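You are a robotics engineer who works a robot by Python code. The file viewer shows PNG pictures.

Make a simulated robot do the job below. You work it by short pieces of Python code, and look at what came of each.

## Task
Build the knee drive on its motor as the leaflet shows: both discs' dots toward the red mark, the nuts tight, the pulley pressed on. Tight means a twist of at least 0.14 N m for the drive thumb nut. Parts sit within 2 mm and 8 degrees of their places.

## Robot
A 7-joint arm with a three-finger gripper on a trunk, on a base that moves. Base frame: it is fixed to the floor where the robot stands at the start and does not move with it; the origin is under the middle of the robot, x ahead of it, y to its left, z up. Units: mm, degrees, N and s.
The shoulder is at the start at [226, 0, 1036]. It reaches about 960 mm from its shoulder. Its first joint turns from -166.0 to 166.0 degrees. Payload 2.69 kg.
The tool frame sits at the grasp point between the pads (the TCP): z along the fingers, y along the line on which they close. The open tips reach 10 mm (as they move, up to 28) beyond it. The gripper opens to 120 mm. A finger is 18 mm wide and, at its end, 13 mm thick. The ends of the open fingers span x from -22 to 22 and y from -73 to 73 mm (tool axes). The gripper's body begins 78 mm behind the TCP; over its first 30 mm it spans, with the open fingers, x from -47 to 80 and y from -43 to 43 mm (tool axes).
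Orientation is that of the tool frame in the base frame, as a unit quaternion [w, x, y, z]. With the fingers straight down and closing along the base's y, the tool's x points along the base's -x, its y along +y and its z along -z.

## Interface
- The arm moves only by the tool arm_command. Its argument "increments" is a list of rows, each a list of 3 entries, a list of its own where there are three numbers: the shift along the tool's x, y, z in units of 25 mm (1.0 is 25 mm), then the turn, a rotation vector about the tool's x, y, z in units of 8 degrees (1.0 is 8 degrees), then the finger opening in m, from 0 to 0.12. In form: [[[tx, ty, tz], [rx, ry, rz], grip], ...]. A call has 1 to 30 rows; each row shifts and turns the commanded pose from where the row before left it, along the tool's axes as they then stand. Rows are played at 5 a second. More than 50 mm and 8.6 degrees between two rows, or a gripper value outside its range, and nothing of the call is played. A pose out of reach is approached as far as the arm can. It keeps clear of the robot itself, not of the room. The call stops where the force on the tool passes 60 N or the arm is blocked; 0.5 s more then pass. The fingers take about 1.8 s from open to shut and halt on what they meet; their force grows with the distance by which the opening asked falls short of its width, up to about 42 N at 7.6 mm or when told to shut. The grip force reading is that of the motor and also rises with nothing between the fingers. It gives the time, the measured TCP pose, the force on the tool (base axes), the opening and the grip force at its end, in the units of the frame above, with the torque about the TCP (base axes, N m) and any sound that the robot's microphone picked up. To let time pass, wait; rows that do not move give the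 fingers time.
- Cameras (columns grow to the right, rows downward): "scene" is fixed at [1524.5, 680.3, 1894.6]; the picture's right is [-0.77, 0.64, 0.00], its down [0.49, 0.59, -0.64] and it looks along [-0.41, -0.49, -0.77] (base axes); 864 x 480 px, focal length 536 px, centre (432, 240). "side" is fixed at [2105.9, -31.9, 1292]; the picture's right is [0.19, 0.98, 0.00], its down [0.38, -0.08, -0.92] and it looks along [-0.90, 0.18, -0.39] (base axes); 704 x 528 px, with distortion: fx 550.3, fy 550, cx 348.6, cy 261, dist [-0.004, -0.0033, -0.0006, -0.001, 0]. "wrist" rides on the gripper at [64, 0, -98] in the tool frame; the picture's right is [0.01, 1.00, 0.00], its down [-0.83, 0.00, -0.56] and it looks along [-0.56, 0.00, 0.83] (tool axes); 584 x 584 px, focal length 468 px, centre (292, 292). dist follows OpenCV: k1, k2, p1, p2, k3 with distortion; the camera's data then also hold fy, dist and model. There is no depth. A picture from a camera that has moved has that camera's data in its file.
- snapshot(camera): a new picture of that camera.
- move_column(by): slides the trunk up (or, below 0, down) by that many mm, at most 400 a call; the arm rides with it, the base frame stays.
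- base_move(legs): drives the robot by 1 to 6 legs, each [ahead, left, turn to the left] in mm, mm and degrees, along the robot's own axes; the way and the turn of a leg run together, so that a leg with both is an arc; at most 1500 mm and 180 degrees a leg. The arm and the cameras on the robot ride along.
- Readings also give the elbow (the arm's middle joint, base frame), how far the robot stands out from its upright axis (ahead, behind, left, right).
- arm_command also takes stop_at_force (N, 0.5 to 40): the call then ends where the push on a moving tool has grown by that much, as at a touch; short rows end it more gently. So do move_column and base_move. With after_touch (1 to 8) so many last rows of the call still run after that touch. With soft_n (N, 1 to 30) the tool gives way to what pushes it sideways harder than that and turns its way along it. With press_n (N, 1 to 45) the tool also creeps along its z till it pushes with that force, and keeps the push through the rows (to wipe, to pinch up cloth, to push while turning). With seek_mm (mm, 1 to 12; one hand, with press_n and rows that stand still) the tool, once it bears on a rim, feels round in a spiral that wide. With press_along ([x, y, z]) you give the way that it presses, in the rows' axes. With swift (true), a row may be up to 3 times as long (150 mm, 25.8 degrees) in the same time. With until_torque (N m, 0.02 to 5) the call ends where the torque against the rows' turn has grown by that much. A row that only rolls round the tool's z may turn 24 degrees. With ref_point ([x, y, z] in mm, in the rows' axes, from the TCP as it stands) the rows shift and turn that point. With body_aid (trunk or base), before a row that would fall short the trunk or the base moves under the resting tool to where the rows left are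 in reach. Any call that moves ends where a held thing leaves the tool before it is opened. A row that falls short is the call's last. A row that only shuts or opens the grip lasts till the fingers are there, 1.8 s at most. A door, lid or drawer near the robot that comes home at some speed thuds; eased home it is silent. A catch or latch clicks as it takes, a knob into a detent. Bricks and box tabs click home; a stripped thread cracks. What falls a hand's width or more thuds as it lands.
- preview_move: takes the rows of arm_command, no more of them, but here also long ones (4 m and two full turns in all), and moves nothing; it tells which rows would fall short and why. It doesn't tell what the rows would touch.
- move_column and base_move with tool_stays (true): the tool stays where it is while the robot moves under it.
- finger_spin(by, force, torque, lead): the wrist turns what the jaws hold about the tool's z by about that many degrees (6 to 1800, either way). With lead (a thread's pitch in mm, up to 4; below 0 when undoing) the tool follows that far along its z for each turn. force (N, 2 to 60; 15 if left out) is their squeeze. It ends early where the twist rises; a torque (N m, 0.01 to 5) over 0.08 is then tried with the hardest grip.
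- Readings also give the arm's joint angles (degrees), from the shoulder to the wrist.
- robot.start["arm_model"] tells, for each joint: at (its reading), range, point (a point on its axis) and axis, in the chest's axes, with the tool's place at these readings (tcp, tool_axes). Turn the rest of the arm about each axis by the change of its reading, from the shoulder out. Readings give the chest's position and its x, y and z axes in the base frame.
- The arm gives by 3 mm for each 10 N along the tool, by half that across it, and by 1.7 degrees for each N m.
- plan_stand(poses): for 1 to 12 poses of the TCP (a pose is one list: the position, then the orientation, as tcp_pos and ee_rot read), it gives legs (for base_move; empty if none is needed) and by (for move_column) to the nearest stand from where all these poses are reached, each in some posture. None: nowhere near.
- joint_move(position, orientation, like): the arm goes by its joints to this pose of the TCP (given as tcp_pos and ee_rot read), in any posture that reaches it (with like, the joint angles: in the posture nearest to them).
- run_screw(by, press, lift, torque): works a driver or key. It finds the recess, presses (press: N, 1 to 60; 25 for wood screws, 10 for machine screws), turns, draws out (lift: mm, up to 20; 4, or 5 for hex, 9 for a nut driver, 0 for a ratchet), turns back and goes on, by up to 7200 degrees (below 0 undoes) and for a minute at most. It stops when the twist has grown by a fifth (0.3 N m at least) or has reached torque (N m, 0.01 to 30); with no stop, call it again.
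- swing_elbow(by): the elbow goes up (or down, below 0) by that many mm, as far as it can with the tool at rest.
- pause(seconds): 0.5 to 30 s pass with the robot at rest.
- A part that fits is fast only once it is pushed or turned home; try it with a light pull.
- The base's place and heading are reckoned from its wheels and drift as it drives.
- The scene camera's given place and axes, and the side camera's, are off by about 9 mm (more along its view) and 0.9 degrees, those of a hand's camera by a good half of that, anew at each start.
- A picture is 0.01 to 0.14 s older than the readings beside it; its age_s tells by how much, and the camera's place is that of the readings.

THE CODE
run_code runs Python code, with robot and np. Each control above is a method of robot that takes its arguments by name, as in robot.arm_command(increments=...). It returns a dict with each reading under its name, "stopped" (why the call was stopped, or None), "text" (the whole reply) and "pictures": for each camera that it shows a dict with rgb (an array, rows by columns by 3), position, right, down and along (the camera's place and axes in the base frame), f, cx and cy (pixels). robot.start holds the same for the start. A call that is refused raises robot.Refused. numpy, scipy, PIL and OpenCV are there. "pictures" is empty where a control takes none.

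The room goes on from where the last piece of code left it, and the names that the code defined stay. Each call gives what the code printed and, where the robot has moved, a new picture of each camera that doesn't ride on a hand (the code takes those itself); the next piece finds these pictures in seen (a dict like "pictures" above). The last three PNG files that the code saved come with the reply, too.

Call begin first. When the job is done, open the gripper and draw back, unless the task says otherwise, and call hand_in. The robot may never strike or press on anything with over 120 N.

Request:
begin()

```text
The code runs in /workdir/runs/start0.
clock: 0.0
tcp_pos: [324.8, 299.2, 1122.9]
ee_rot: [-0.002, 0.001, 1.0, 0.001]
force: [0.0, -0.3, -0.2]
torque: [0.01, -0.01, -0.02]
opening: 120.1
grip_force: 0.1
joint angles: [-8.2, 110.6, -48.2, 113.9, -50.4, 115.2, -40.7]
elbow: [547.2, 73.7, 1188.3]
trunk travel left (down, up): [-613.0, 0.0]
robot x, y, heading: [1.5, -1.3, 0.0]
stands out: [620.0, 306.0, 381.0, 306.0]
chest position: [125.7, -1.2, 1036.0]
chest axes: [[1.0, 0.0, 0.0], [0.0, 1.0, 0.0], [0.0, 0.0, 1.0]]
at 0 s; pictures: scene, side
```

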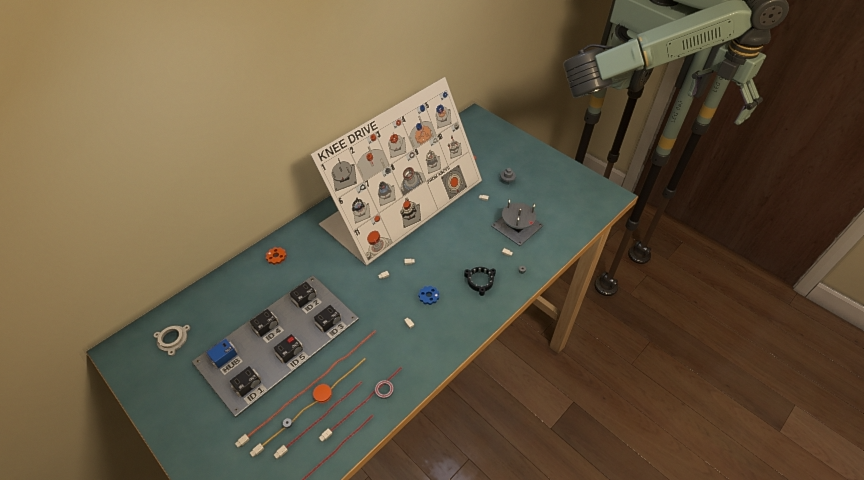

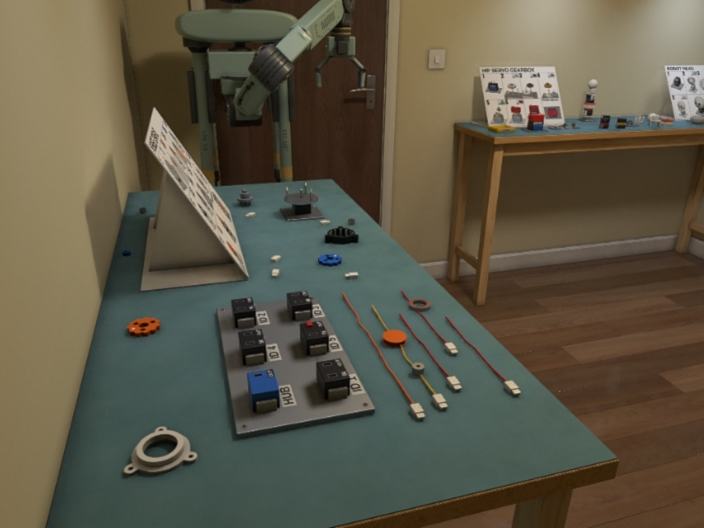

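```python
import numpy as np, cv2
from PIL import Image
s=robot.start
for k,v in s.items():
    if k!='pictures': print(k, v)
for k,p in s['pictures'].items():
    print(k,{a:(b if a!='rgb' else b.shape) for a,b in p.items()})
im=s['pictures']['scene']['rgb']
Image.fromarray(im[60:340,280:600]).resize((1280,1120),Image.LANCZOS).save('a.png')
im=s['pictures']['side']['rgb']
Image.fromarray(im[90:330,90:410]).resize((1280,960),Image.LANCZOS).save('b.png')
r=robot.snapshot(camera='wrist')
print(r['text'])
Image.fromarray(r['pictures']['wrist']['rgb']).save('c.png')
```

```text
stopped None
text clock: 0.0
tcp_pos: [324.8, 299.2, 1122.9]
ee_rot: [-0.002, 0.001, 1.0, 0.001]
force: [0.0, -0.3, -0.2]
torque: [0.01, -0.01, -0.02]
opening: 120.1
grip_force: 0.1
joint angles: [-8.2, 110.6, -48.2, 113.9, -50.4, 115.2, -40.7]
elbow: [547.2, 73.7, 1188.3]
trunk travel left (down, up): [-613.0, 0.0]
robot x, y, heading: [1.5, -1.3, 0.0]
stands out: [620.0, 306.0, 381.0, 306.0]
chest position: [125.7, -1.2, 1036.0]
chest axes: [[1.0, 0.0, 0.0], [0.0, 1.0, 0.0], [0.0, 0.0, 1.0]]
clock 0.0
tcp_pos [324.8, 299.2, 1122.9]
ee_rot [-0.002, 0.001, 1.0, 0.001]
force [0.0, -0.3, -0.2]
torque [0.01, -0.01, -0.02]
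opening 120.1
grip_force 0.1
joint angles [-8.2, 110.6, -48.2, 113.9, -50.4, 115.2, -40.7]
elbow [547.2, 73.7, 1188.3]
trunk travel left (down, up) [-613.0, 0.0]
robot x, y, heading [1.5, -1.3, 0.0]
stands out [620.0, 306.0, 381.0, 306.0]
chest position [125.7, -1.2, 1036.0]
chest axes [[1.0, 0.0, 0.0], [0.0, 1.0, 0.0], [0.0, 0.0, 1.0]]
arm_model {'at': [-8.17, 110.64, -48.23, 113.88, -50.39, 115.16, -40.69], 'range': [[-164.0, 164.0], [-66.0, 124.0], [-147.0, 147.0], [2.0, 147.0], [-164.0, 164.0], [-115.0, 115.0], [-172.0, 172.0]], 'point': [[100.0, 0.0, 100.0], [100.0, 0.0, 0.0], [200.0, 14.4, 38.1], [421.5, 72.7, 148.9], [367.8, 155.1, 218.4], [200.2, 299.7, 323.0], [200.0, 299.7, 253.0]], 'axis': [[0.0, 0.0, -1.0], [0.142, -0.9899, 0.0], [0.9263, 0.1329, 0.3524], [-0.1656, -0.6968, 0.6979], [-0.6844, 0.5907, 0.4274], [-0.6526, -0.7577, 0.0022], [-0.0033, -0.0001, -1.0]], 'slides': [False, False, False, False, False, False, False], 'tcp': [199.4, 299.7, 87.6], 'tool_axes': [[-1.0, 0.0009, 0.0033], [0.0009, 1.0, -0.0001], [-0.0033, -0.0001, -1.0]]}
scene {'position': array([1524.5,  680.3, 1894.6]), 'right': array([-0.7704,  0.6376,  0.    ]), 'down': array([ 0.4888,  0.5906, -0.6421]), 'along': array([-0.4094, -0.4947, -0.7666]), 'f': 535.5, 'cx': 432.0, 'cy': 240.0, 'age_s': 0.079, 'rgb': (480, 864, 3)}
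wrist {'position': array([ 263.4,  302.2, 1222.6]), 'right': array([-0.0043,  1.    , -0.0022]), 'down': array([0.8343, 0.0048, 0.5514]), 'along': array([ 5.514e-01,  5.000e-04, -8.343e-01]), 'f': 467.6, 'cx': 292.0, 'cy': 292.0, 'age_s': 0.067, 'rgb': (584, 584, 3)}
side {'position': array([2105.9,  -31.9, 1292. ]), 'right': array([0.1933, 0.9811, 0.    ]), 'down': array([ 0.3848, -0.0758, -0.9199]), 'along': array([-0.9025,  0.1778, -0.3922]), 'f': 550.3, 'cx': 348.6, 'cy': 261.0, 'fy': 550.0, 'dist': array([-0.004 , -0.0033, -0.0006, -0.001 ,  0.    ]), 'model': 'radial', 'age_s': 0.091, 'rgb': (528, 704, 3)}
taken
at 0 s; pictures: a.png, b.png, c.png
```

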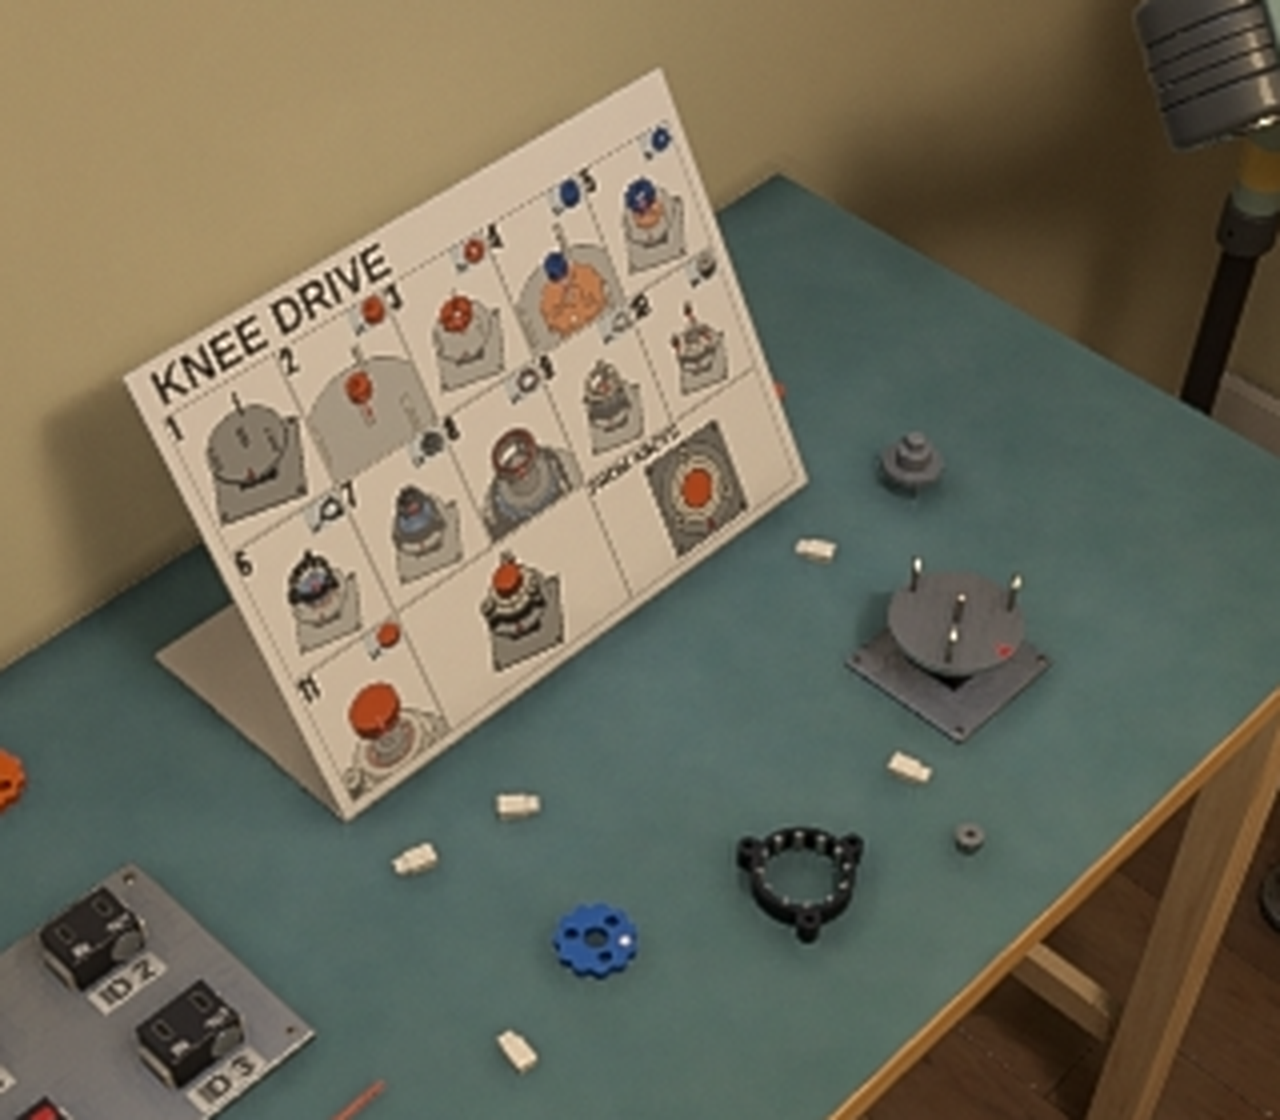

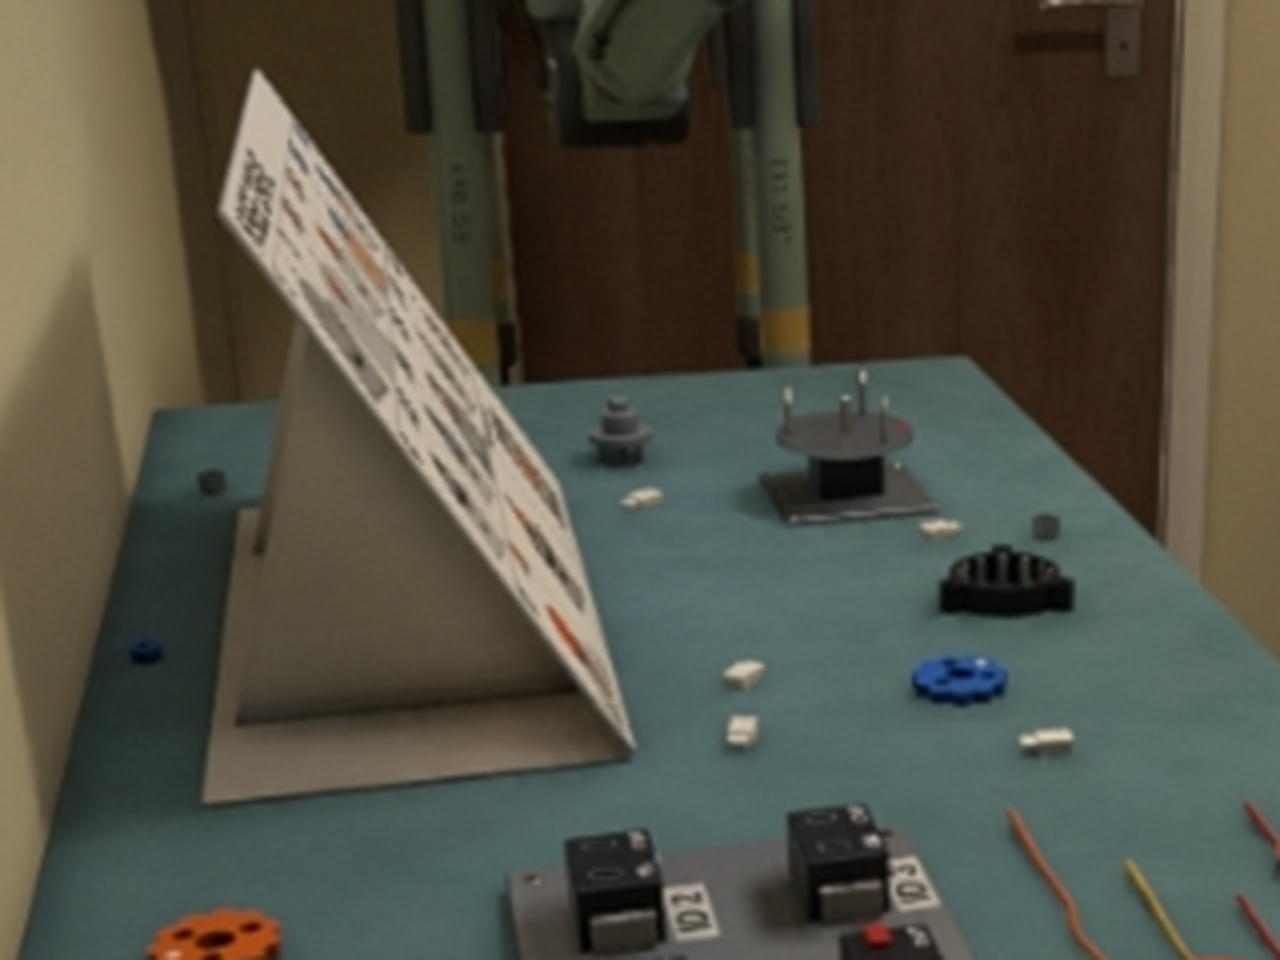

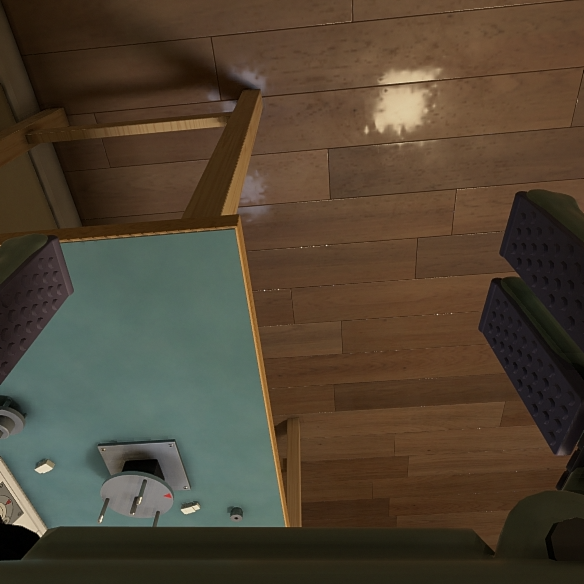

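```python
from scipy.spatial.transform import Rotation as Rot
import json, time, pickle
np.set_printoptions(precision=2, suppress=True, linewidth=150)
def ray(p,u,v):
    x=(u-p['cx'])/p['f']; y=(v-p['cy'])/p.get('fy',p['f'])
    d=np.array(p['along'])+x*np.array(p['right'])+y*np.array(p['down'])
    return np.array(p['position'],float), d/np.linalg.norm(d)
def tri(*obs):
    A=np.zeros((3,3));b=np.zeros(3);rs=[]
    for p,u,v in obs:
        o,d=ray(p,u,v);M=np.eye(3)-np.outer(d,d);A+=M;b+=M@o;rs.append((o,M))
    X=np.linalg.solve(A,b)
    return X,[round(float(np.linalg.norm(M@(X-o))),2) for o,M in rs]
def onz(p,u,v,z):
    o,d=ray(p,u,v);return o+d*(z-o[2])/d[2]
def proj(p,X):
    d=np.array(X,float)-np.array(p['position'])
    z=d@np.array(p['along'])
    return np.stack([p['cx']+p['f']*(d@np.array(p['right']))/z, p['cy']+p.get('fy',p['f'])*(d@np.array(p['down']))/z],-1)
S0=s['pictures']['scene'];D0=s['pictures']['side'];W0=s['pictures']['wrist']
print('corner',tri((S0,637,197),(D0,331,179),(W0,237,226)))
print('corner back',tri((S0,474.5,104),(D0,128,192.5)))
print('nut',tri((S0,522,269.5),(D0,351.5,221.5),(W0,236,513)))
print('blue',tri((S0,429,295),(D0,330,259.5)))
print('orange',tri((S0,276,255.5),(D0,144,325.5)))
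print('cap',tri((S0,171,338.5),(D0,160,453)))
print('pulley',tri((S0,322,393),(D0,395,338)))
print('bearing',tri((S0,384,389),(D0,420,303.5)))
print('nut2',tri((S0,287,423),(D0,417.5,368)))
print('shaft',tri((S0,520,209.5),(D0,301.5,189.5),(W0,145,481)))
print('hub',tri((S0,508.5,169.5),(D0,244.5,190.5)))
print('ring',tri((S0,480,279),(D0,341.5,234)))
print('leaf top',tri((S0,444.5,77),(D0,154.5,107)),tri((S0,311,154.5),(D0,145,142)))
print('leaf bot',tri((S0,481.5,180.5),(D0,230.5,212)),tri((S0,366.5,265),(D0,248.5,277)))
```

```text
corner (array([439.55, 246.69, 851.38]), [1.19, 6.46, 7.55])
corner back (array([ 494.52, -351.67,  853.15]), [4.86, 4.86])
nut (array([864.01, 223.19, 857.63]), [1.96, 3.6, 4.75])
blue (array([1079.88,  131.85,  852.28]), [0.55, 0.55])
orange (array([1297.6 , -200.7 ,  855.25]), [2.29, 2.29])
cap (array([1590.13, -144.97,  849.56]), [1.79, 1.79])
pulley (array([1402.3 ,  179.08,  851.82]), [0.31, 0.31])
bearing (array([1299.06,  252.73,  851.18]), [0.2, 0.2])
nut2 (array([1488.62,  188.12,  852.88]), [0.39, 0.39])
shaft (array([752.61, 116.63, 900.73]), [13.31, 10.74, 19.43])
hub (array([665.42, -28.51, 891.66]), [0.82, 0.82])
ring (array([961.3 , 178.11, 861.38]), [0.98, 0.98])
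leaf top (array([ 742.03, -216.65, 1120.34]), [1.84, 1.84]) (array([1156.54, -181.89, 1116.76]), [2.38, 2.38])
leaf bot (array([724.64, -69.07, 854.41]), [0.64, 0.64]) (array([1141.92,  -33.49,  854.71]), [1.87, 1.87])
at 0 s; pictures: none, as the robot has not moved
```

```python
ST={'r':robot.start,'grip':0.12}
def q2R(q): return Rot.from_quat([q[1],q[2],q[3],q[0]]).as_matrix()
def R2q(R):
    q=Rot.from_matrix(R).as_quat();return [float(q[3]),float(q[0]),float(q[1]),float(q[2])]
def upd(r):
    if 'tcp_pos' in r: ST['r']=r
    return r
def cur():
    r=ST['r'];return np.array(r['tcp_pos'],float),q2R(r['ee_rot'])
def Rdown(yaw,tilt=0):
    # yaw: direction in which the hand camera looks; tilt>0 swings the fingers toward that direction
    a=np.radians(yaw)
    R=np.array([[-np.cos(a),-np.sin(a),0],[-np.sin(a),np.cos(a),0],[0,0,-1.]])
    return R@Rot.from_euler('y',-tilt,degrees=True).as_matrix()
def yaw_of(R): return np.degrees(np.arctan2(-R[0,1],R[1,1]))
def mkrows(p0,R0,p1,R1,grip,step=30,astep=7,nmin=1):
    p1=np.array(p1,float)
    rv=Rot.from_matrix(R0.T@R1).as_rotvec()
    n=max(nmin,int(np.ceil(np.linalg.norm(p1-p0)/step)),int(np.ceil(np.degrees(np.linalg.norm(rv))/astep)))
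    rows=[];R=R0.copy()
    for i in range(n):
        t=R.T@((p1-p0)/n)/25
        rows.append([[float(x) for x in t],[float(x) for x in np.degrees(rv/n)/8],float(grip)])
        R=R@Rot.from_rotvec(rv/n).as_matrix()
    return rows
def brief(r):
    R=q2R(r['ee_rot'])
    print('t',r['clock'],'p',r['tcp_pos'],'yaw %.1f'%yaw_of(R),'z',np.round(R[:,2],3).tolist(),'F',r['force'],'T',r['torque'],'open',r['opening'],'gf',r['grip_force'],'stop',r['stopped'])
    known=('clock','tcp_pos','ee_rot','force','torque','opening','grip_force','joint angles','elbow','trunk travel','robot x','stands out','chest')
    ex=[l for l in r['text'].split('\n') if not l.startswith(known)]
    if ex: print('   ',ex)
def prev(p1,R1):
    p0,R0=cur()
    r=robot.preview_move(increments=mkrows(p0,R0,p1,R1,ST['grip'],step=60,astep=15))
    print(r['text']);return r
def snap(name=None,cam='wrist'):
    p=robot.snapshot(camera=cam)['pictures'][cam]
    p['tcp']=cur()
    if name: Image.fromarray(p['rgb']).save(name)
    return p
prev([600,50,1150],Rdown(0))
print(robot.plan_stand(poses=[[1590,-145,860]+R2q(Rdown(-90))])['text'])
print(robot.plan_stand(poses=[[1000,-280,860]+R2q(Rdown(0))])['text'])
```

```text
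every row is in reach
legs: [[1200.0, 525.0, 0.0], [0.0, 0.0, -60.0]]
by: 0.0
legs: [[150.0, 0.0, 0.0], [0.0, 0.0, -15.0]]
by: 0.0
at 0 s; pictures: scene, side
```

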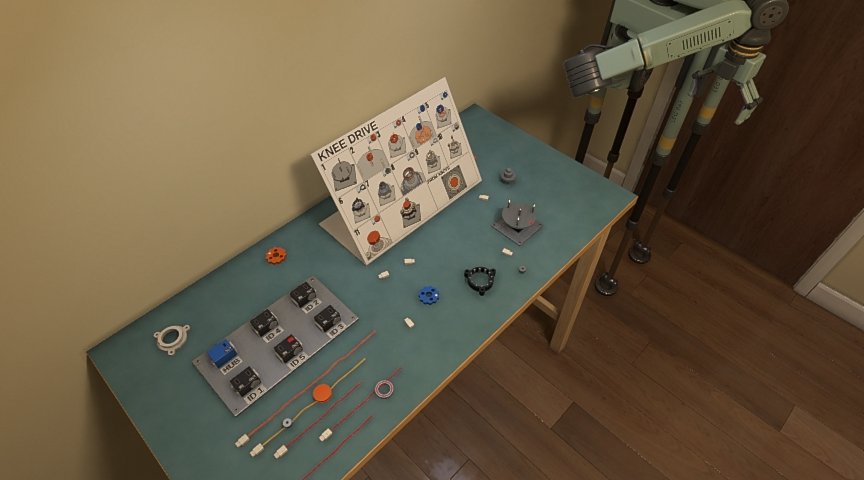

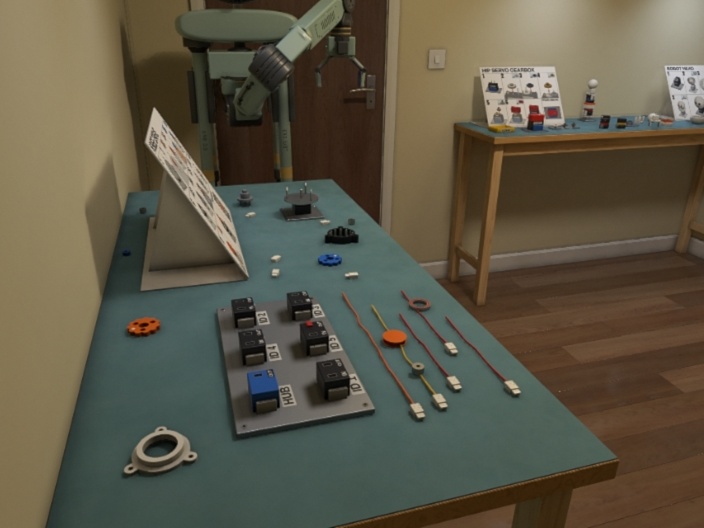

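```python
def go(p1,R1=None,grip=None,step=35,astep=7,quiet=False,hold=0,**kw):
    p0,R0=cur()
    if R1 is None: R1=R0
    if grip is not None: ST['grip']=grip
    rows=mkrows(p0,R0,p1,R1,ST['grip'],step,astep)+[[[0,0,0],[0,0,0],float(ST['grip'])]]*hold
    for i in range(0,len(rows),30):
        r=upd(robot.arm_command(increments=rows[i:i+30],**kw))
        if r['stopped']: break
    if not quiet: brief(r)
    return r
prev([760,120,1060],Rdown(-60,30))
r=go([600,200,1120],Rdown(-30,15))
print(r['joint angles'],r['elbow'],r['pictures'].keys())
r=go([760,120,1060],Rdown(-60,30))
print(r['joint angles'],r['elbow'])
P1=snap('a.png')
```

```text
every row is in reach
t 2.5 p [600.6, 200.7, 1121.5] yaw -29.8 z [0.225, -0.134, -0.965] F [-0.1, 0.4, 0.3] T [-0.01, -0.02, 0.02] open 120.1 gf 0.0 stop None
    ["joints allow a turn about the tool's z of: [240.0, -100.0]"]
[25.4, 117.7, -61.5, 102.8, -69.4, 115.2, -65.2] [519.8, -104.6, 1217.5] dict_keys([])
t 4.1 p [760.4, 120.9, 1059.6] yaw -60.2 z [0.242, -0.431, -0.87] F [0.2, 0.5, 0.1] T [-0.01, -0.03, 0.02] open 120.1 gf 0.0 stop None
    ["joints allow a turn about the tool's z of: [230.0, -110.0]"]
[23.0, 117.4, -84.1, 86.3, -88.3, 113.7, -60.3] [531.7, -91.9, 1206.9]
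at 4 s; pictures: scene, side, a.png
```

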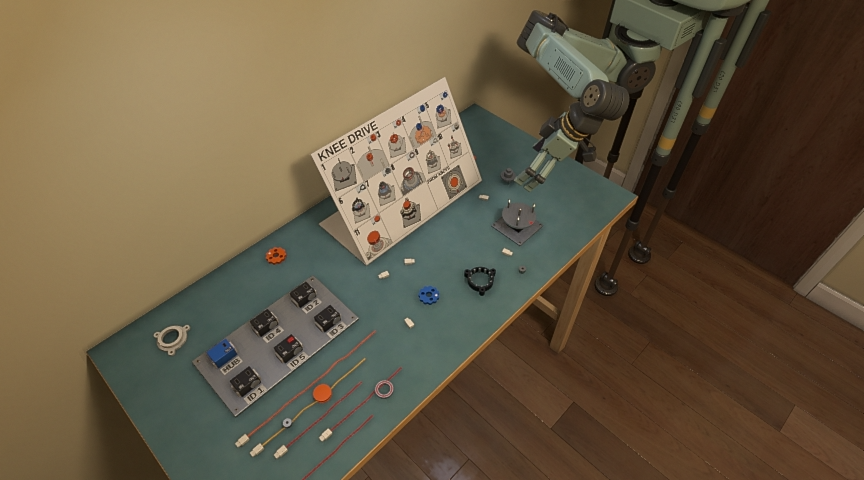

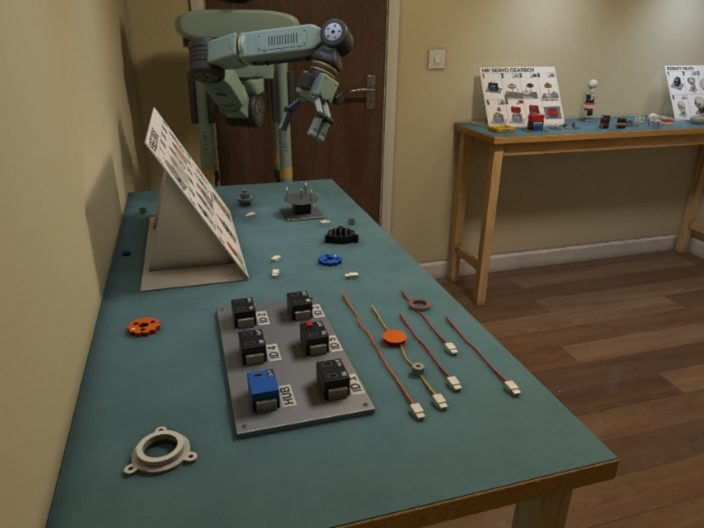

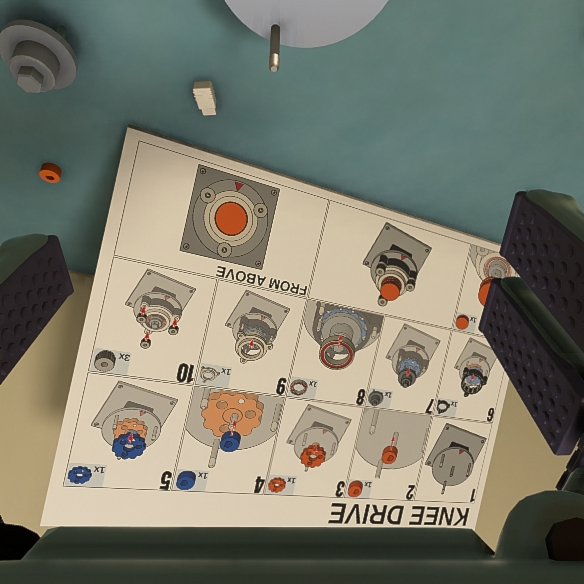

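```python
LTR=np.array([742,-217,1120.]);LTL=np.array([1156,-182,1117.]);LBR=np.array([725,-69,854.]);LBL=np.array([1142,-33,854.])
lu=(LTR-LTL);lu/=np.linalg.norm(lu);lv=(LBL-LTL+LBR-LTR);lv-=lu*(lv@lu);lv/=np.linalg.norm(lv);ln=np.cross(lv,lu);print(ln)
def rectify(p,O,eu,ev,w,h,sc):
    uu,vv=np.meshgrid(np.arange(int(w*sc))/sc,np.arange(int(h*sc))/sc)
    X=O+uu[...,None]*eu+vv[...,None]*ev
    m=proj(p,X).astype(np.float32)
    return cv2.remap(p['rgb'],m[...,0],m[...,1],cv2.INTER_CUBIC)
def lookpose(target,yaw,tilt,dist):
    R=Rdown(yaw,tilt)
    al=R@np.array([-0.554,0,0.832])
    cam=np.array(target)-al*dist
    return cam-R@np.array([64,0,-98.]),R
T=LTL+lu*320+lv*130
p1,R1=lookpose(T,-75,25,200);print(p1,(p1-LTL)@ln)
prev(p1,R1)
r=go(p1,R1);print(r['joint angles'],r['elbow'])
P2=snap('a.png')
Image.fromarray(rectify(P2,LTL+lu*150+lv*20,lu,lv,280,280,5)).save('b.png')
```

```text
[-0.07  0.87  0.49]
[ 812.49  -76.47 1048.31] 81.83991329616204
every row is in reach
t 5.7 p [812.6, -76.5, 1050.8] yaw -74.6 z [0.115, -0.407, -0.906] F [0.5, -0.1, 0.1] T [-0.01, 0.01, 0.0] open 120.1 gf 0.0 stop None
    ["joints allow a turn about the tool's z of: [240.0, -100.0]"]
[40.4, 114.1, -84.2, 77.6, -91.3, 109.6, -71.1] [498.6, -188.2, 1187.5]
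at 6 s; pictures: scene, side, a.png, b.png
```

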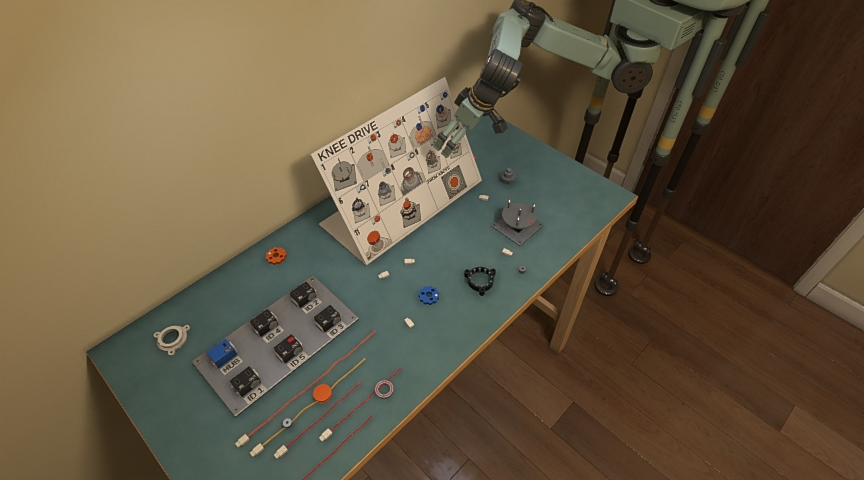

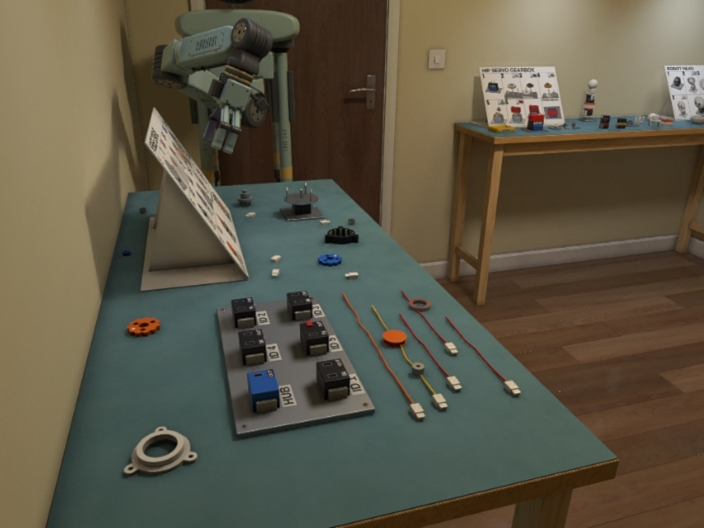

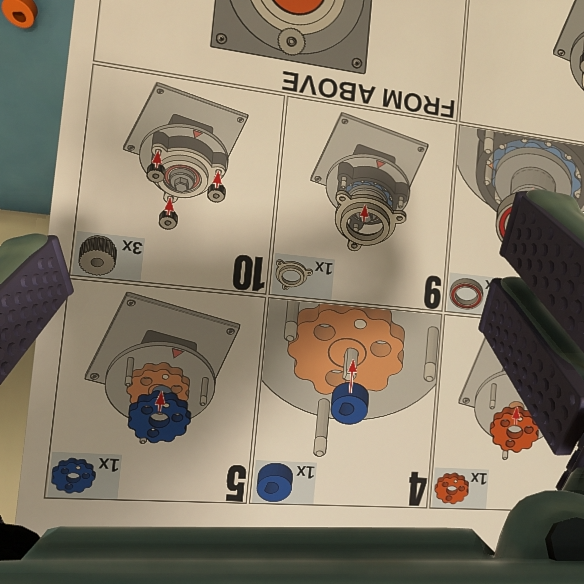

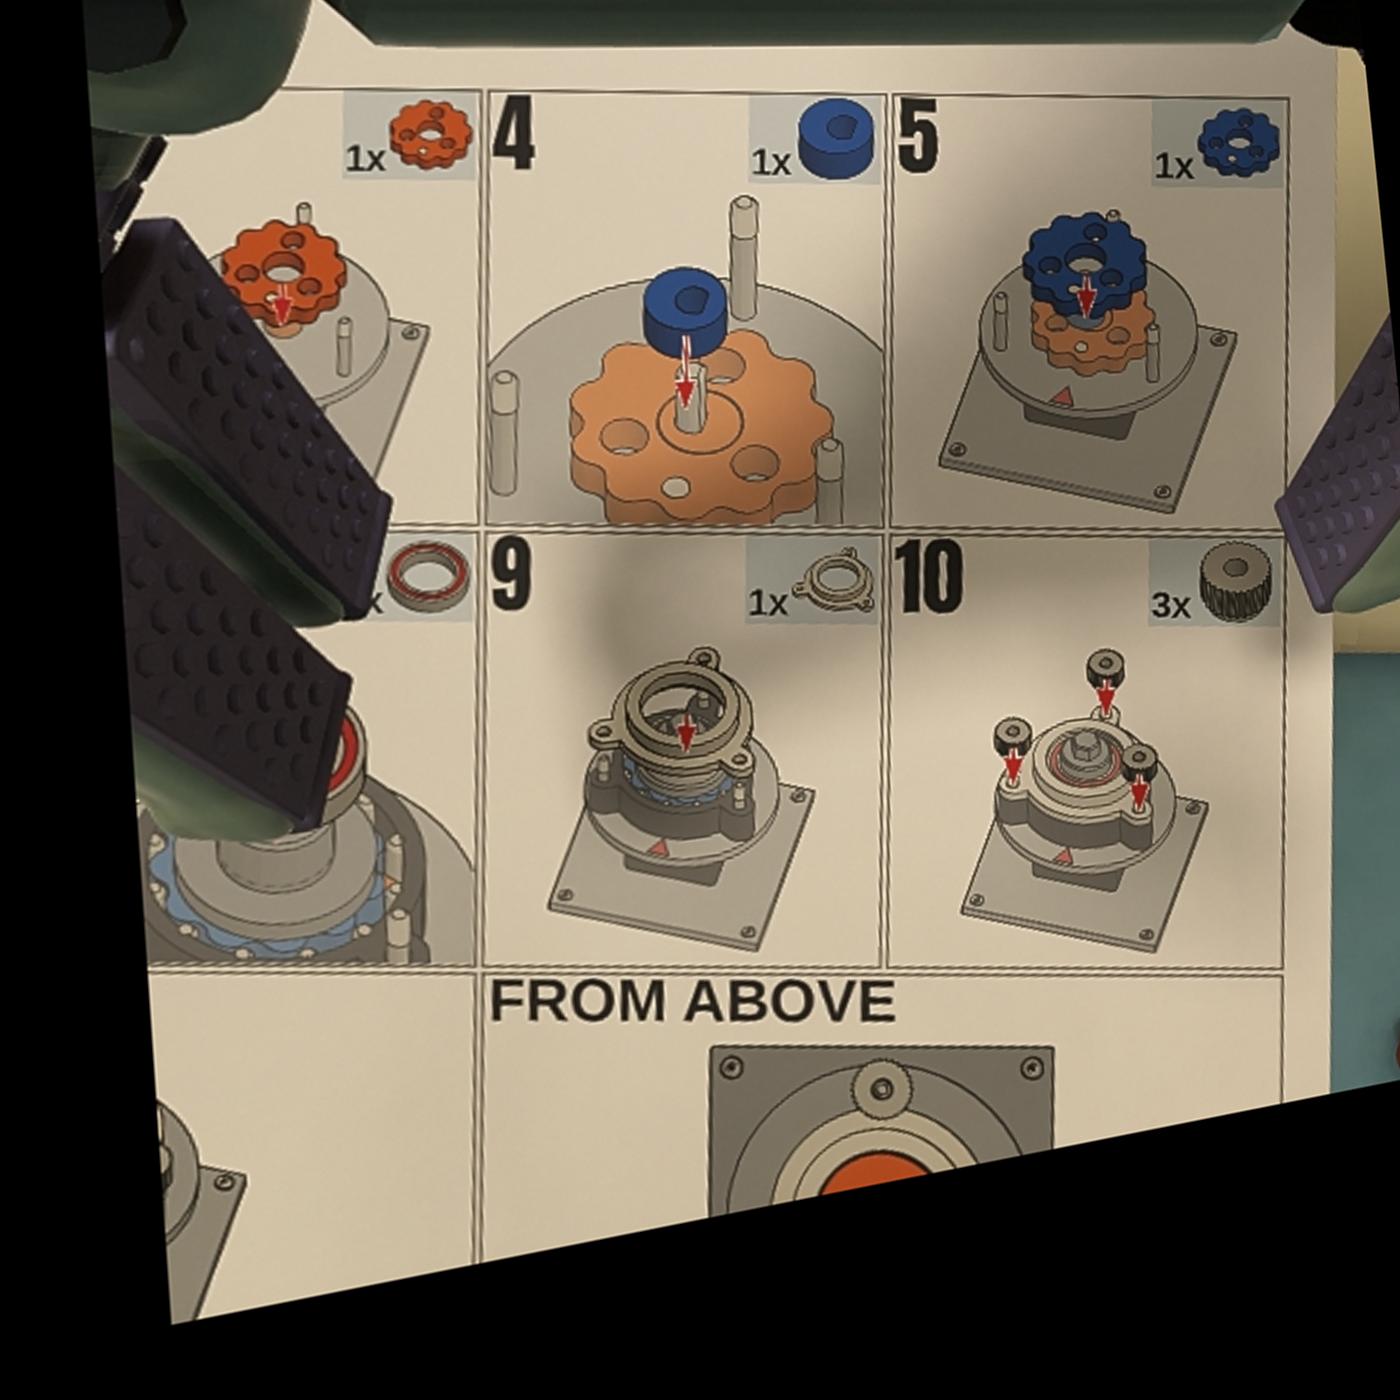

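```python
T=LTL+lu*140+lv*135
p1,R1=lookpose(T,-55,30,230);print(p1,(p1-LTL)@ln)
rr=prev(p1,R1)
if 'every row' in rr['text']:
    r=go(p1,R1);print(r['joint angles'],r['elbow'])
    P3=snap('a.png')
    Image.fromarray(rectify(P3,LTL+lu*0+lv*20,lu,lv,280,280,5)).save('b.png')
```

```text
[ 951.79  -44.52 1049.59] 100.47121015561162
every row is in reach
t 7.3 p [950.9, -46.9, 1049.2] yaw -55.2 z [0.287, -0.41, -0.866] F [0.4, 0.0, -0.1] T [0.02, 0.0, -0.02] open 120.1 gf 0.0 stop None
    ["joints allow a turn about the tool's z of: [280.0, -70.0]"]
[18.7, 111.1, -93.7, 43.8, -102.5, 96.6, -103.6] [554.4, -75.3, 1162.7]
at 7 s; pictures: scene, side, a.png, b.png
```

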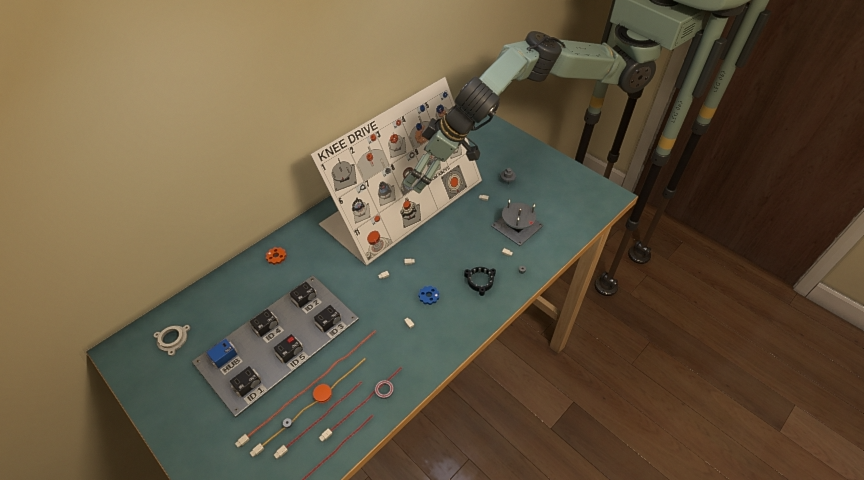

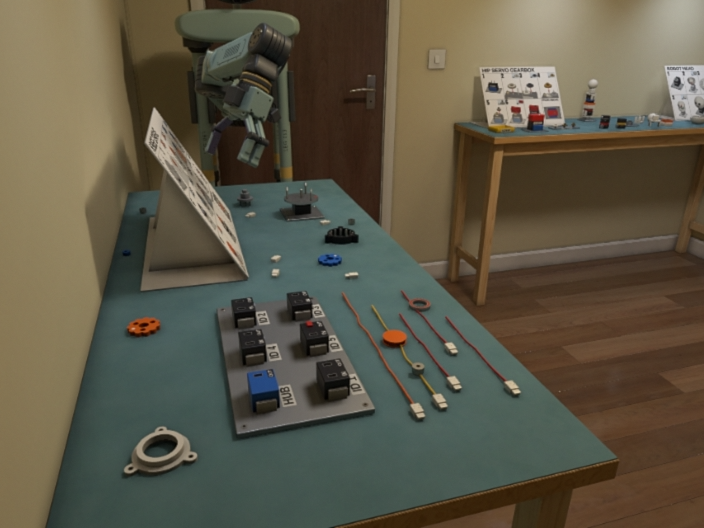

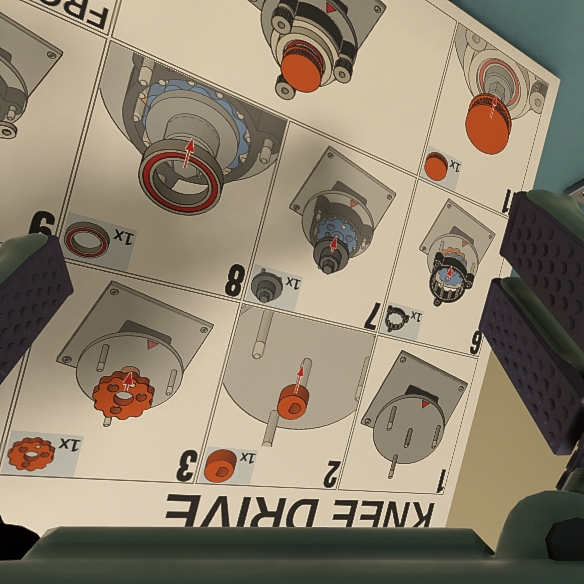

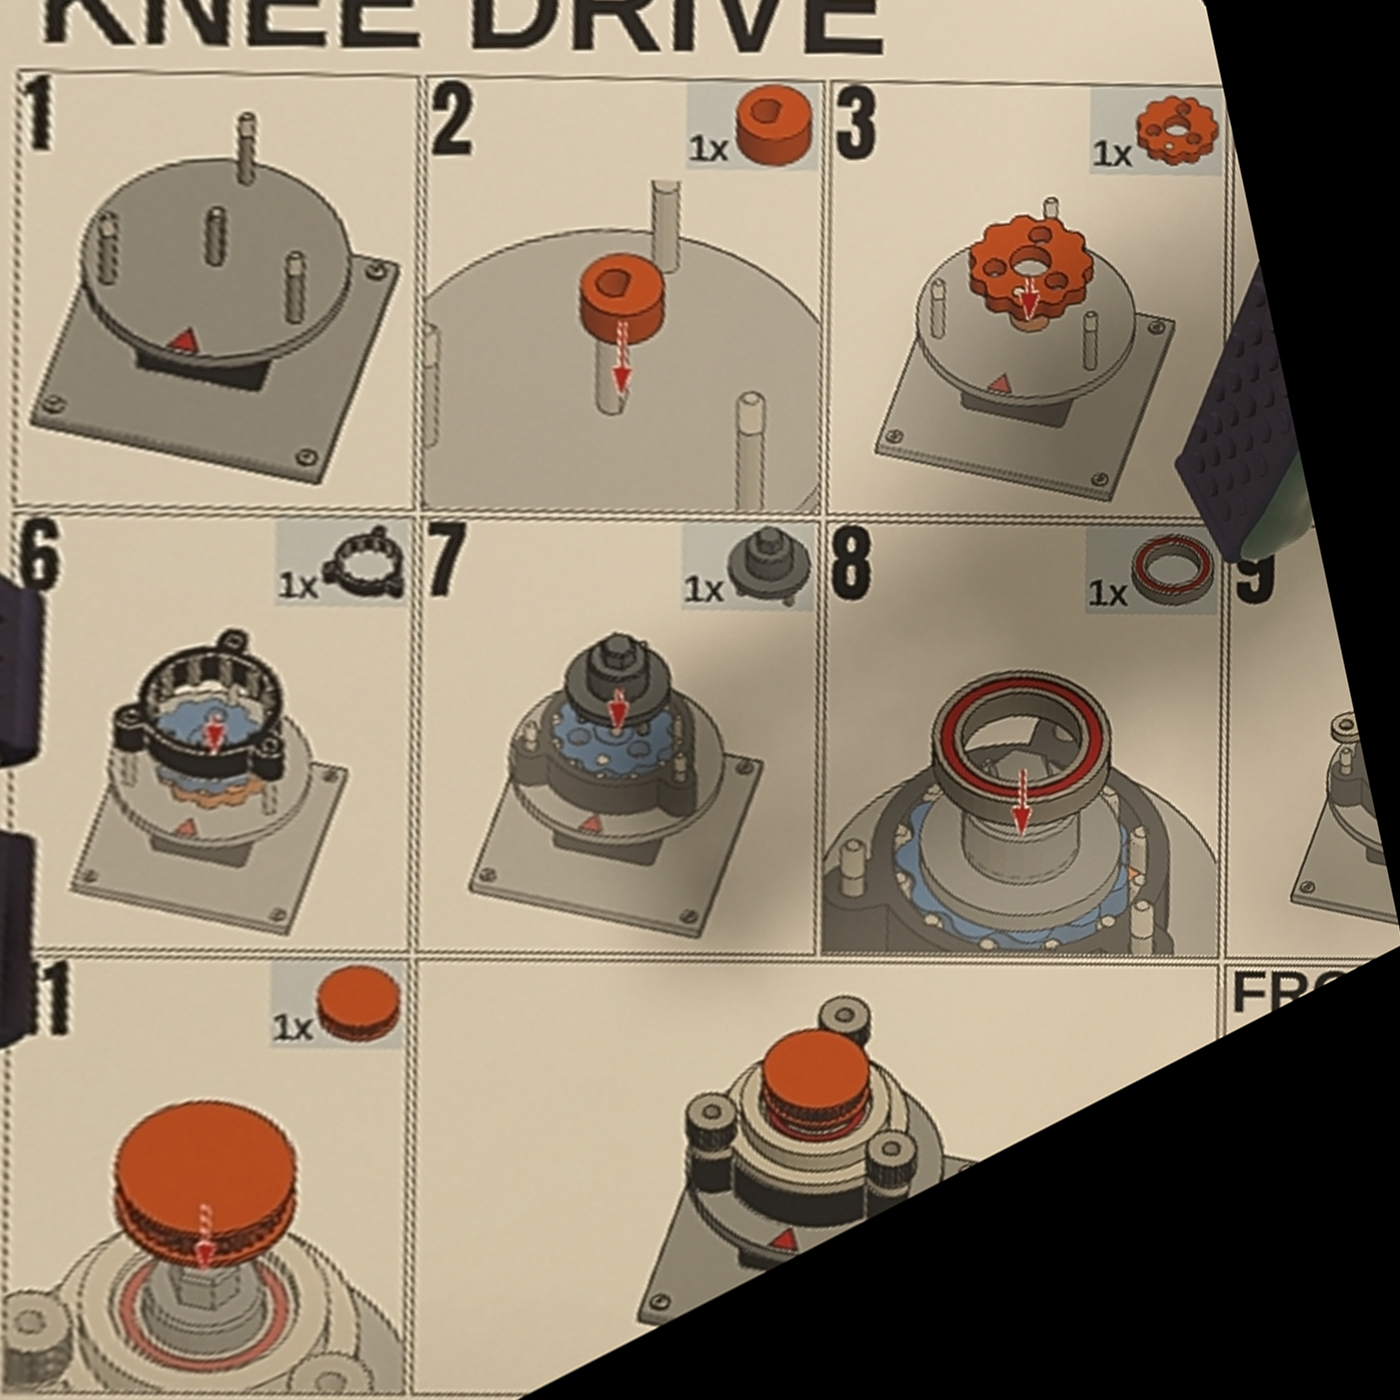

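```python
go([800,90,1060],Rdown(-25,15))
r=go([730,110,970],Rdown(0,0));print(r['joint angles'],r['elbow'])
P4=snap('a.png')
p1,R1=lookpose([750,110,885],0,-20,190);print(p1)
prev(p1,R1)
```

```text
t 9.0 p [801.1, 92.0, 1059.7] yaw -24.8 z [0.241, -0.114, -0.964] F [-0.3, 0.0, 0.4] T [0.0, -0.02, 0.01] open 120.1 gf 0.1 stop None
    ["joints allow a turn about the tool's z of: [270.0, -60.0]"]
t 10.5 p [729.4, 109.5, 969.6] yaw -0.2 z [-0.004, 0.004, -1.0] F [-0.8, -0.2, -0.1] T [0.03, 0.0, 0.02] open 120.1 gf 0.2 stop None
    ["joints allow a turn about the tool's z of: [300.0, -50.0]"]
[36.5, 103.5, -77.9, 93.9, -75.0, 100.8, -119.4] [524.9, -181.2, 1131.1]
[731.78 110.   955.57]
every row is in reach
at 10 s; pictures: scene, side, a.png
```

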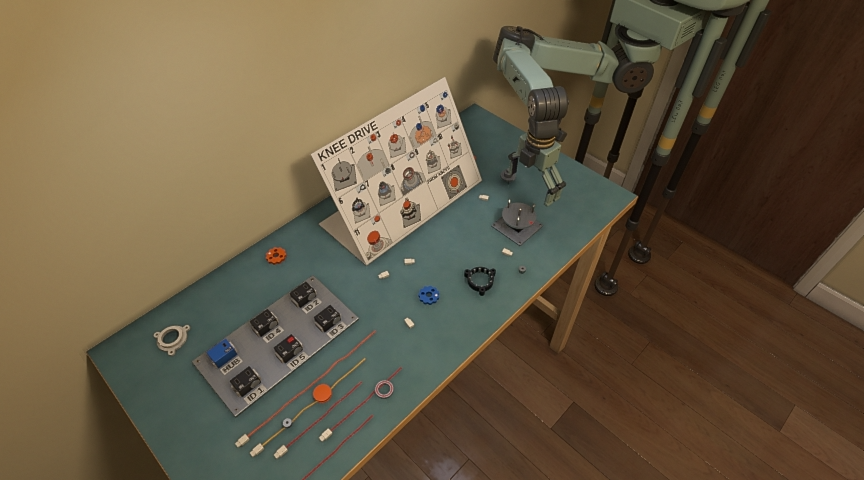

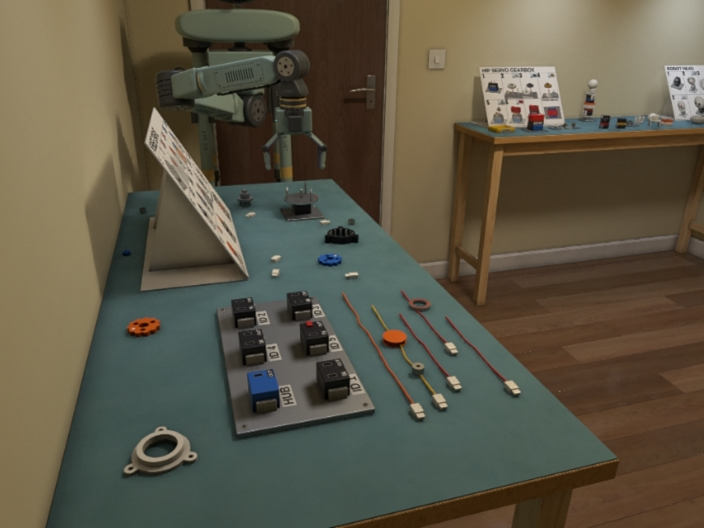

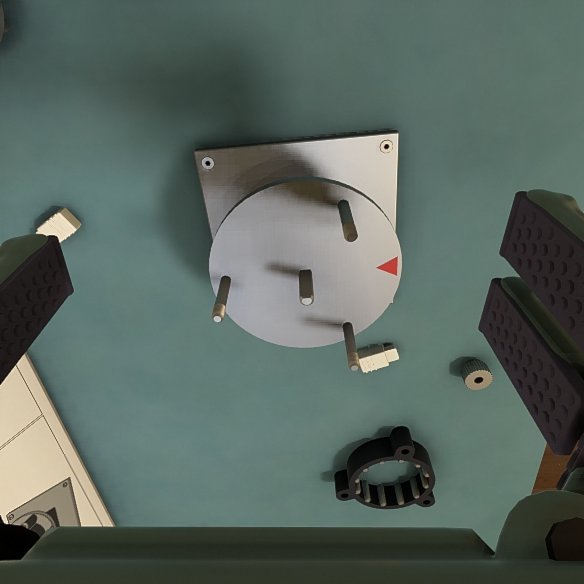

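```python
M0=np.array([785,118,885.])
print(onz(P4,305,262,885))
views=[]
def still(n=3):
    return upd(robot.arm_command(increments=[[[0,0,0],[0,0,0],float(ST['grip'])]]*n))
for yaw,tilt,dist,off in [(0,-20,170,(0,0)),(-40,0,170,(0,0)),(-80,0,180,(0,0)),(-80,-20,170,(10,10)),(-40,-25,160,(0,-15)),(0,10,180,(-20,0)),(35,0,175,(0,0)),(35,-20,175,(0,0)),(0,0,260,(30,-40)),(0,0,170,(-10,10))]:
    p1,R1=lookpose(M0+np.array([off[0],off[1],0]),yaw,tilt,dist)
    p0,R0=cur()
    rr=robot.preview_move(increments=mkrows(p0,R0,p1,R1,0.12))
    if 'every row' not in rr['text']:
        print('skip',yaw,tilt,rr['text']);continue
    if p1[2]<928: print('low',p1);p1[2]=935
    r=go(p1,R1,hold=2,quiet=True)
    print(yaw,tilt,p1,r['tcp_pos'],r['elbow'],r['stopped'])
    views.append(snap())
def sheet(ims,cols,name,sc=1):
    h,w=ims[0].shape[:2];rows=(len(ims)+cols-1)//cols
    o=np.zeros((rows*h,cols*w,3),np.uint8)
    for i,m in enumerate(ims): o[(i//cols)*h:(i//cols+1)*h,(i%cols)*w:(i%cols+1)*w]=m
    if sc!=1:o=cv2.resize(o,None,fx=sc,fy=sc,interpolation=cv2.INTER_CUBIC if sc>1 else cv2.INTER_AREA)
    Image.fromarray(o).save(name)
sheet([v['rgb'] for v in views[:6]],3,'a.png');sheet([v['rgb'] for v in views[6:]],2,'b.png')
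```

```text
[771.69 115.86 885.  ]
0 -20 [771.5  118.   936.14] [771.6, 119.3, 936.9] [563.1, -96.6, 1116.3] None
-40 0 [761.88 137.4  928.44] [761.7, 136.9, 926.6] [535.8, -143.6, 1162.1] None
-80 0 [778.8  153.18 936.76] [778.6, 150.6, 938.8] [543.1, -119.3, 1156.3] None
-80 -20 [792.66 141.3  936.14] [793.6, 142.2, 936.1] [536.3, -171.2, 1110.3] None
low [779.26 107.81 927.24]
-40 -25 [779.26 107.81 935.  ] [778.7, 108.7, 933.8] [555.5, -144.8, 1087.8] None
0 10 [720.83 118.   929.77] [722.0, 117.8, 930.6] [512.1, -201.7, 1125.5] None
35 0 [758.01  99.1  932.6 ] [756.7, 98.5, 933.4] [533.3, -179.0, 1107.6] None
35 -20 [772.97 109.58 941.  ] [772.9, 110.4, 938.7] [567.3, -77.6, 1126.3] None
0 0 [ 734.96   78.   1003.32] [735.7, 76.4, 1005.0] [496.6, -188.9, 1182.8] None
0 0 [744.82 128.   928.44] [744.0, 128.0, 927.2] [527.7, -161.2, 1144.7] None
at 26 s; pictures: scene, side, a.png, b.png
```

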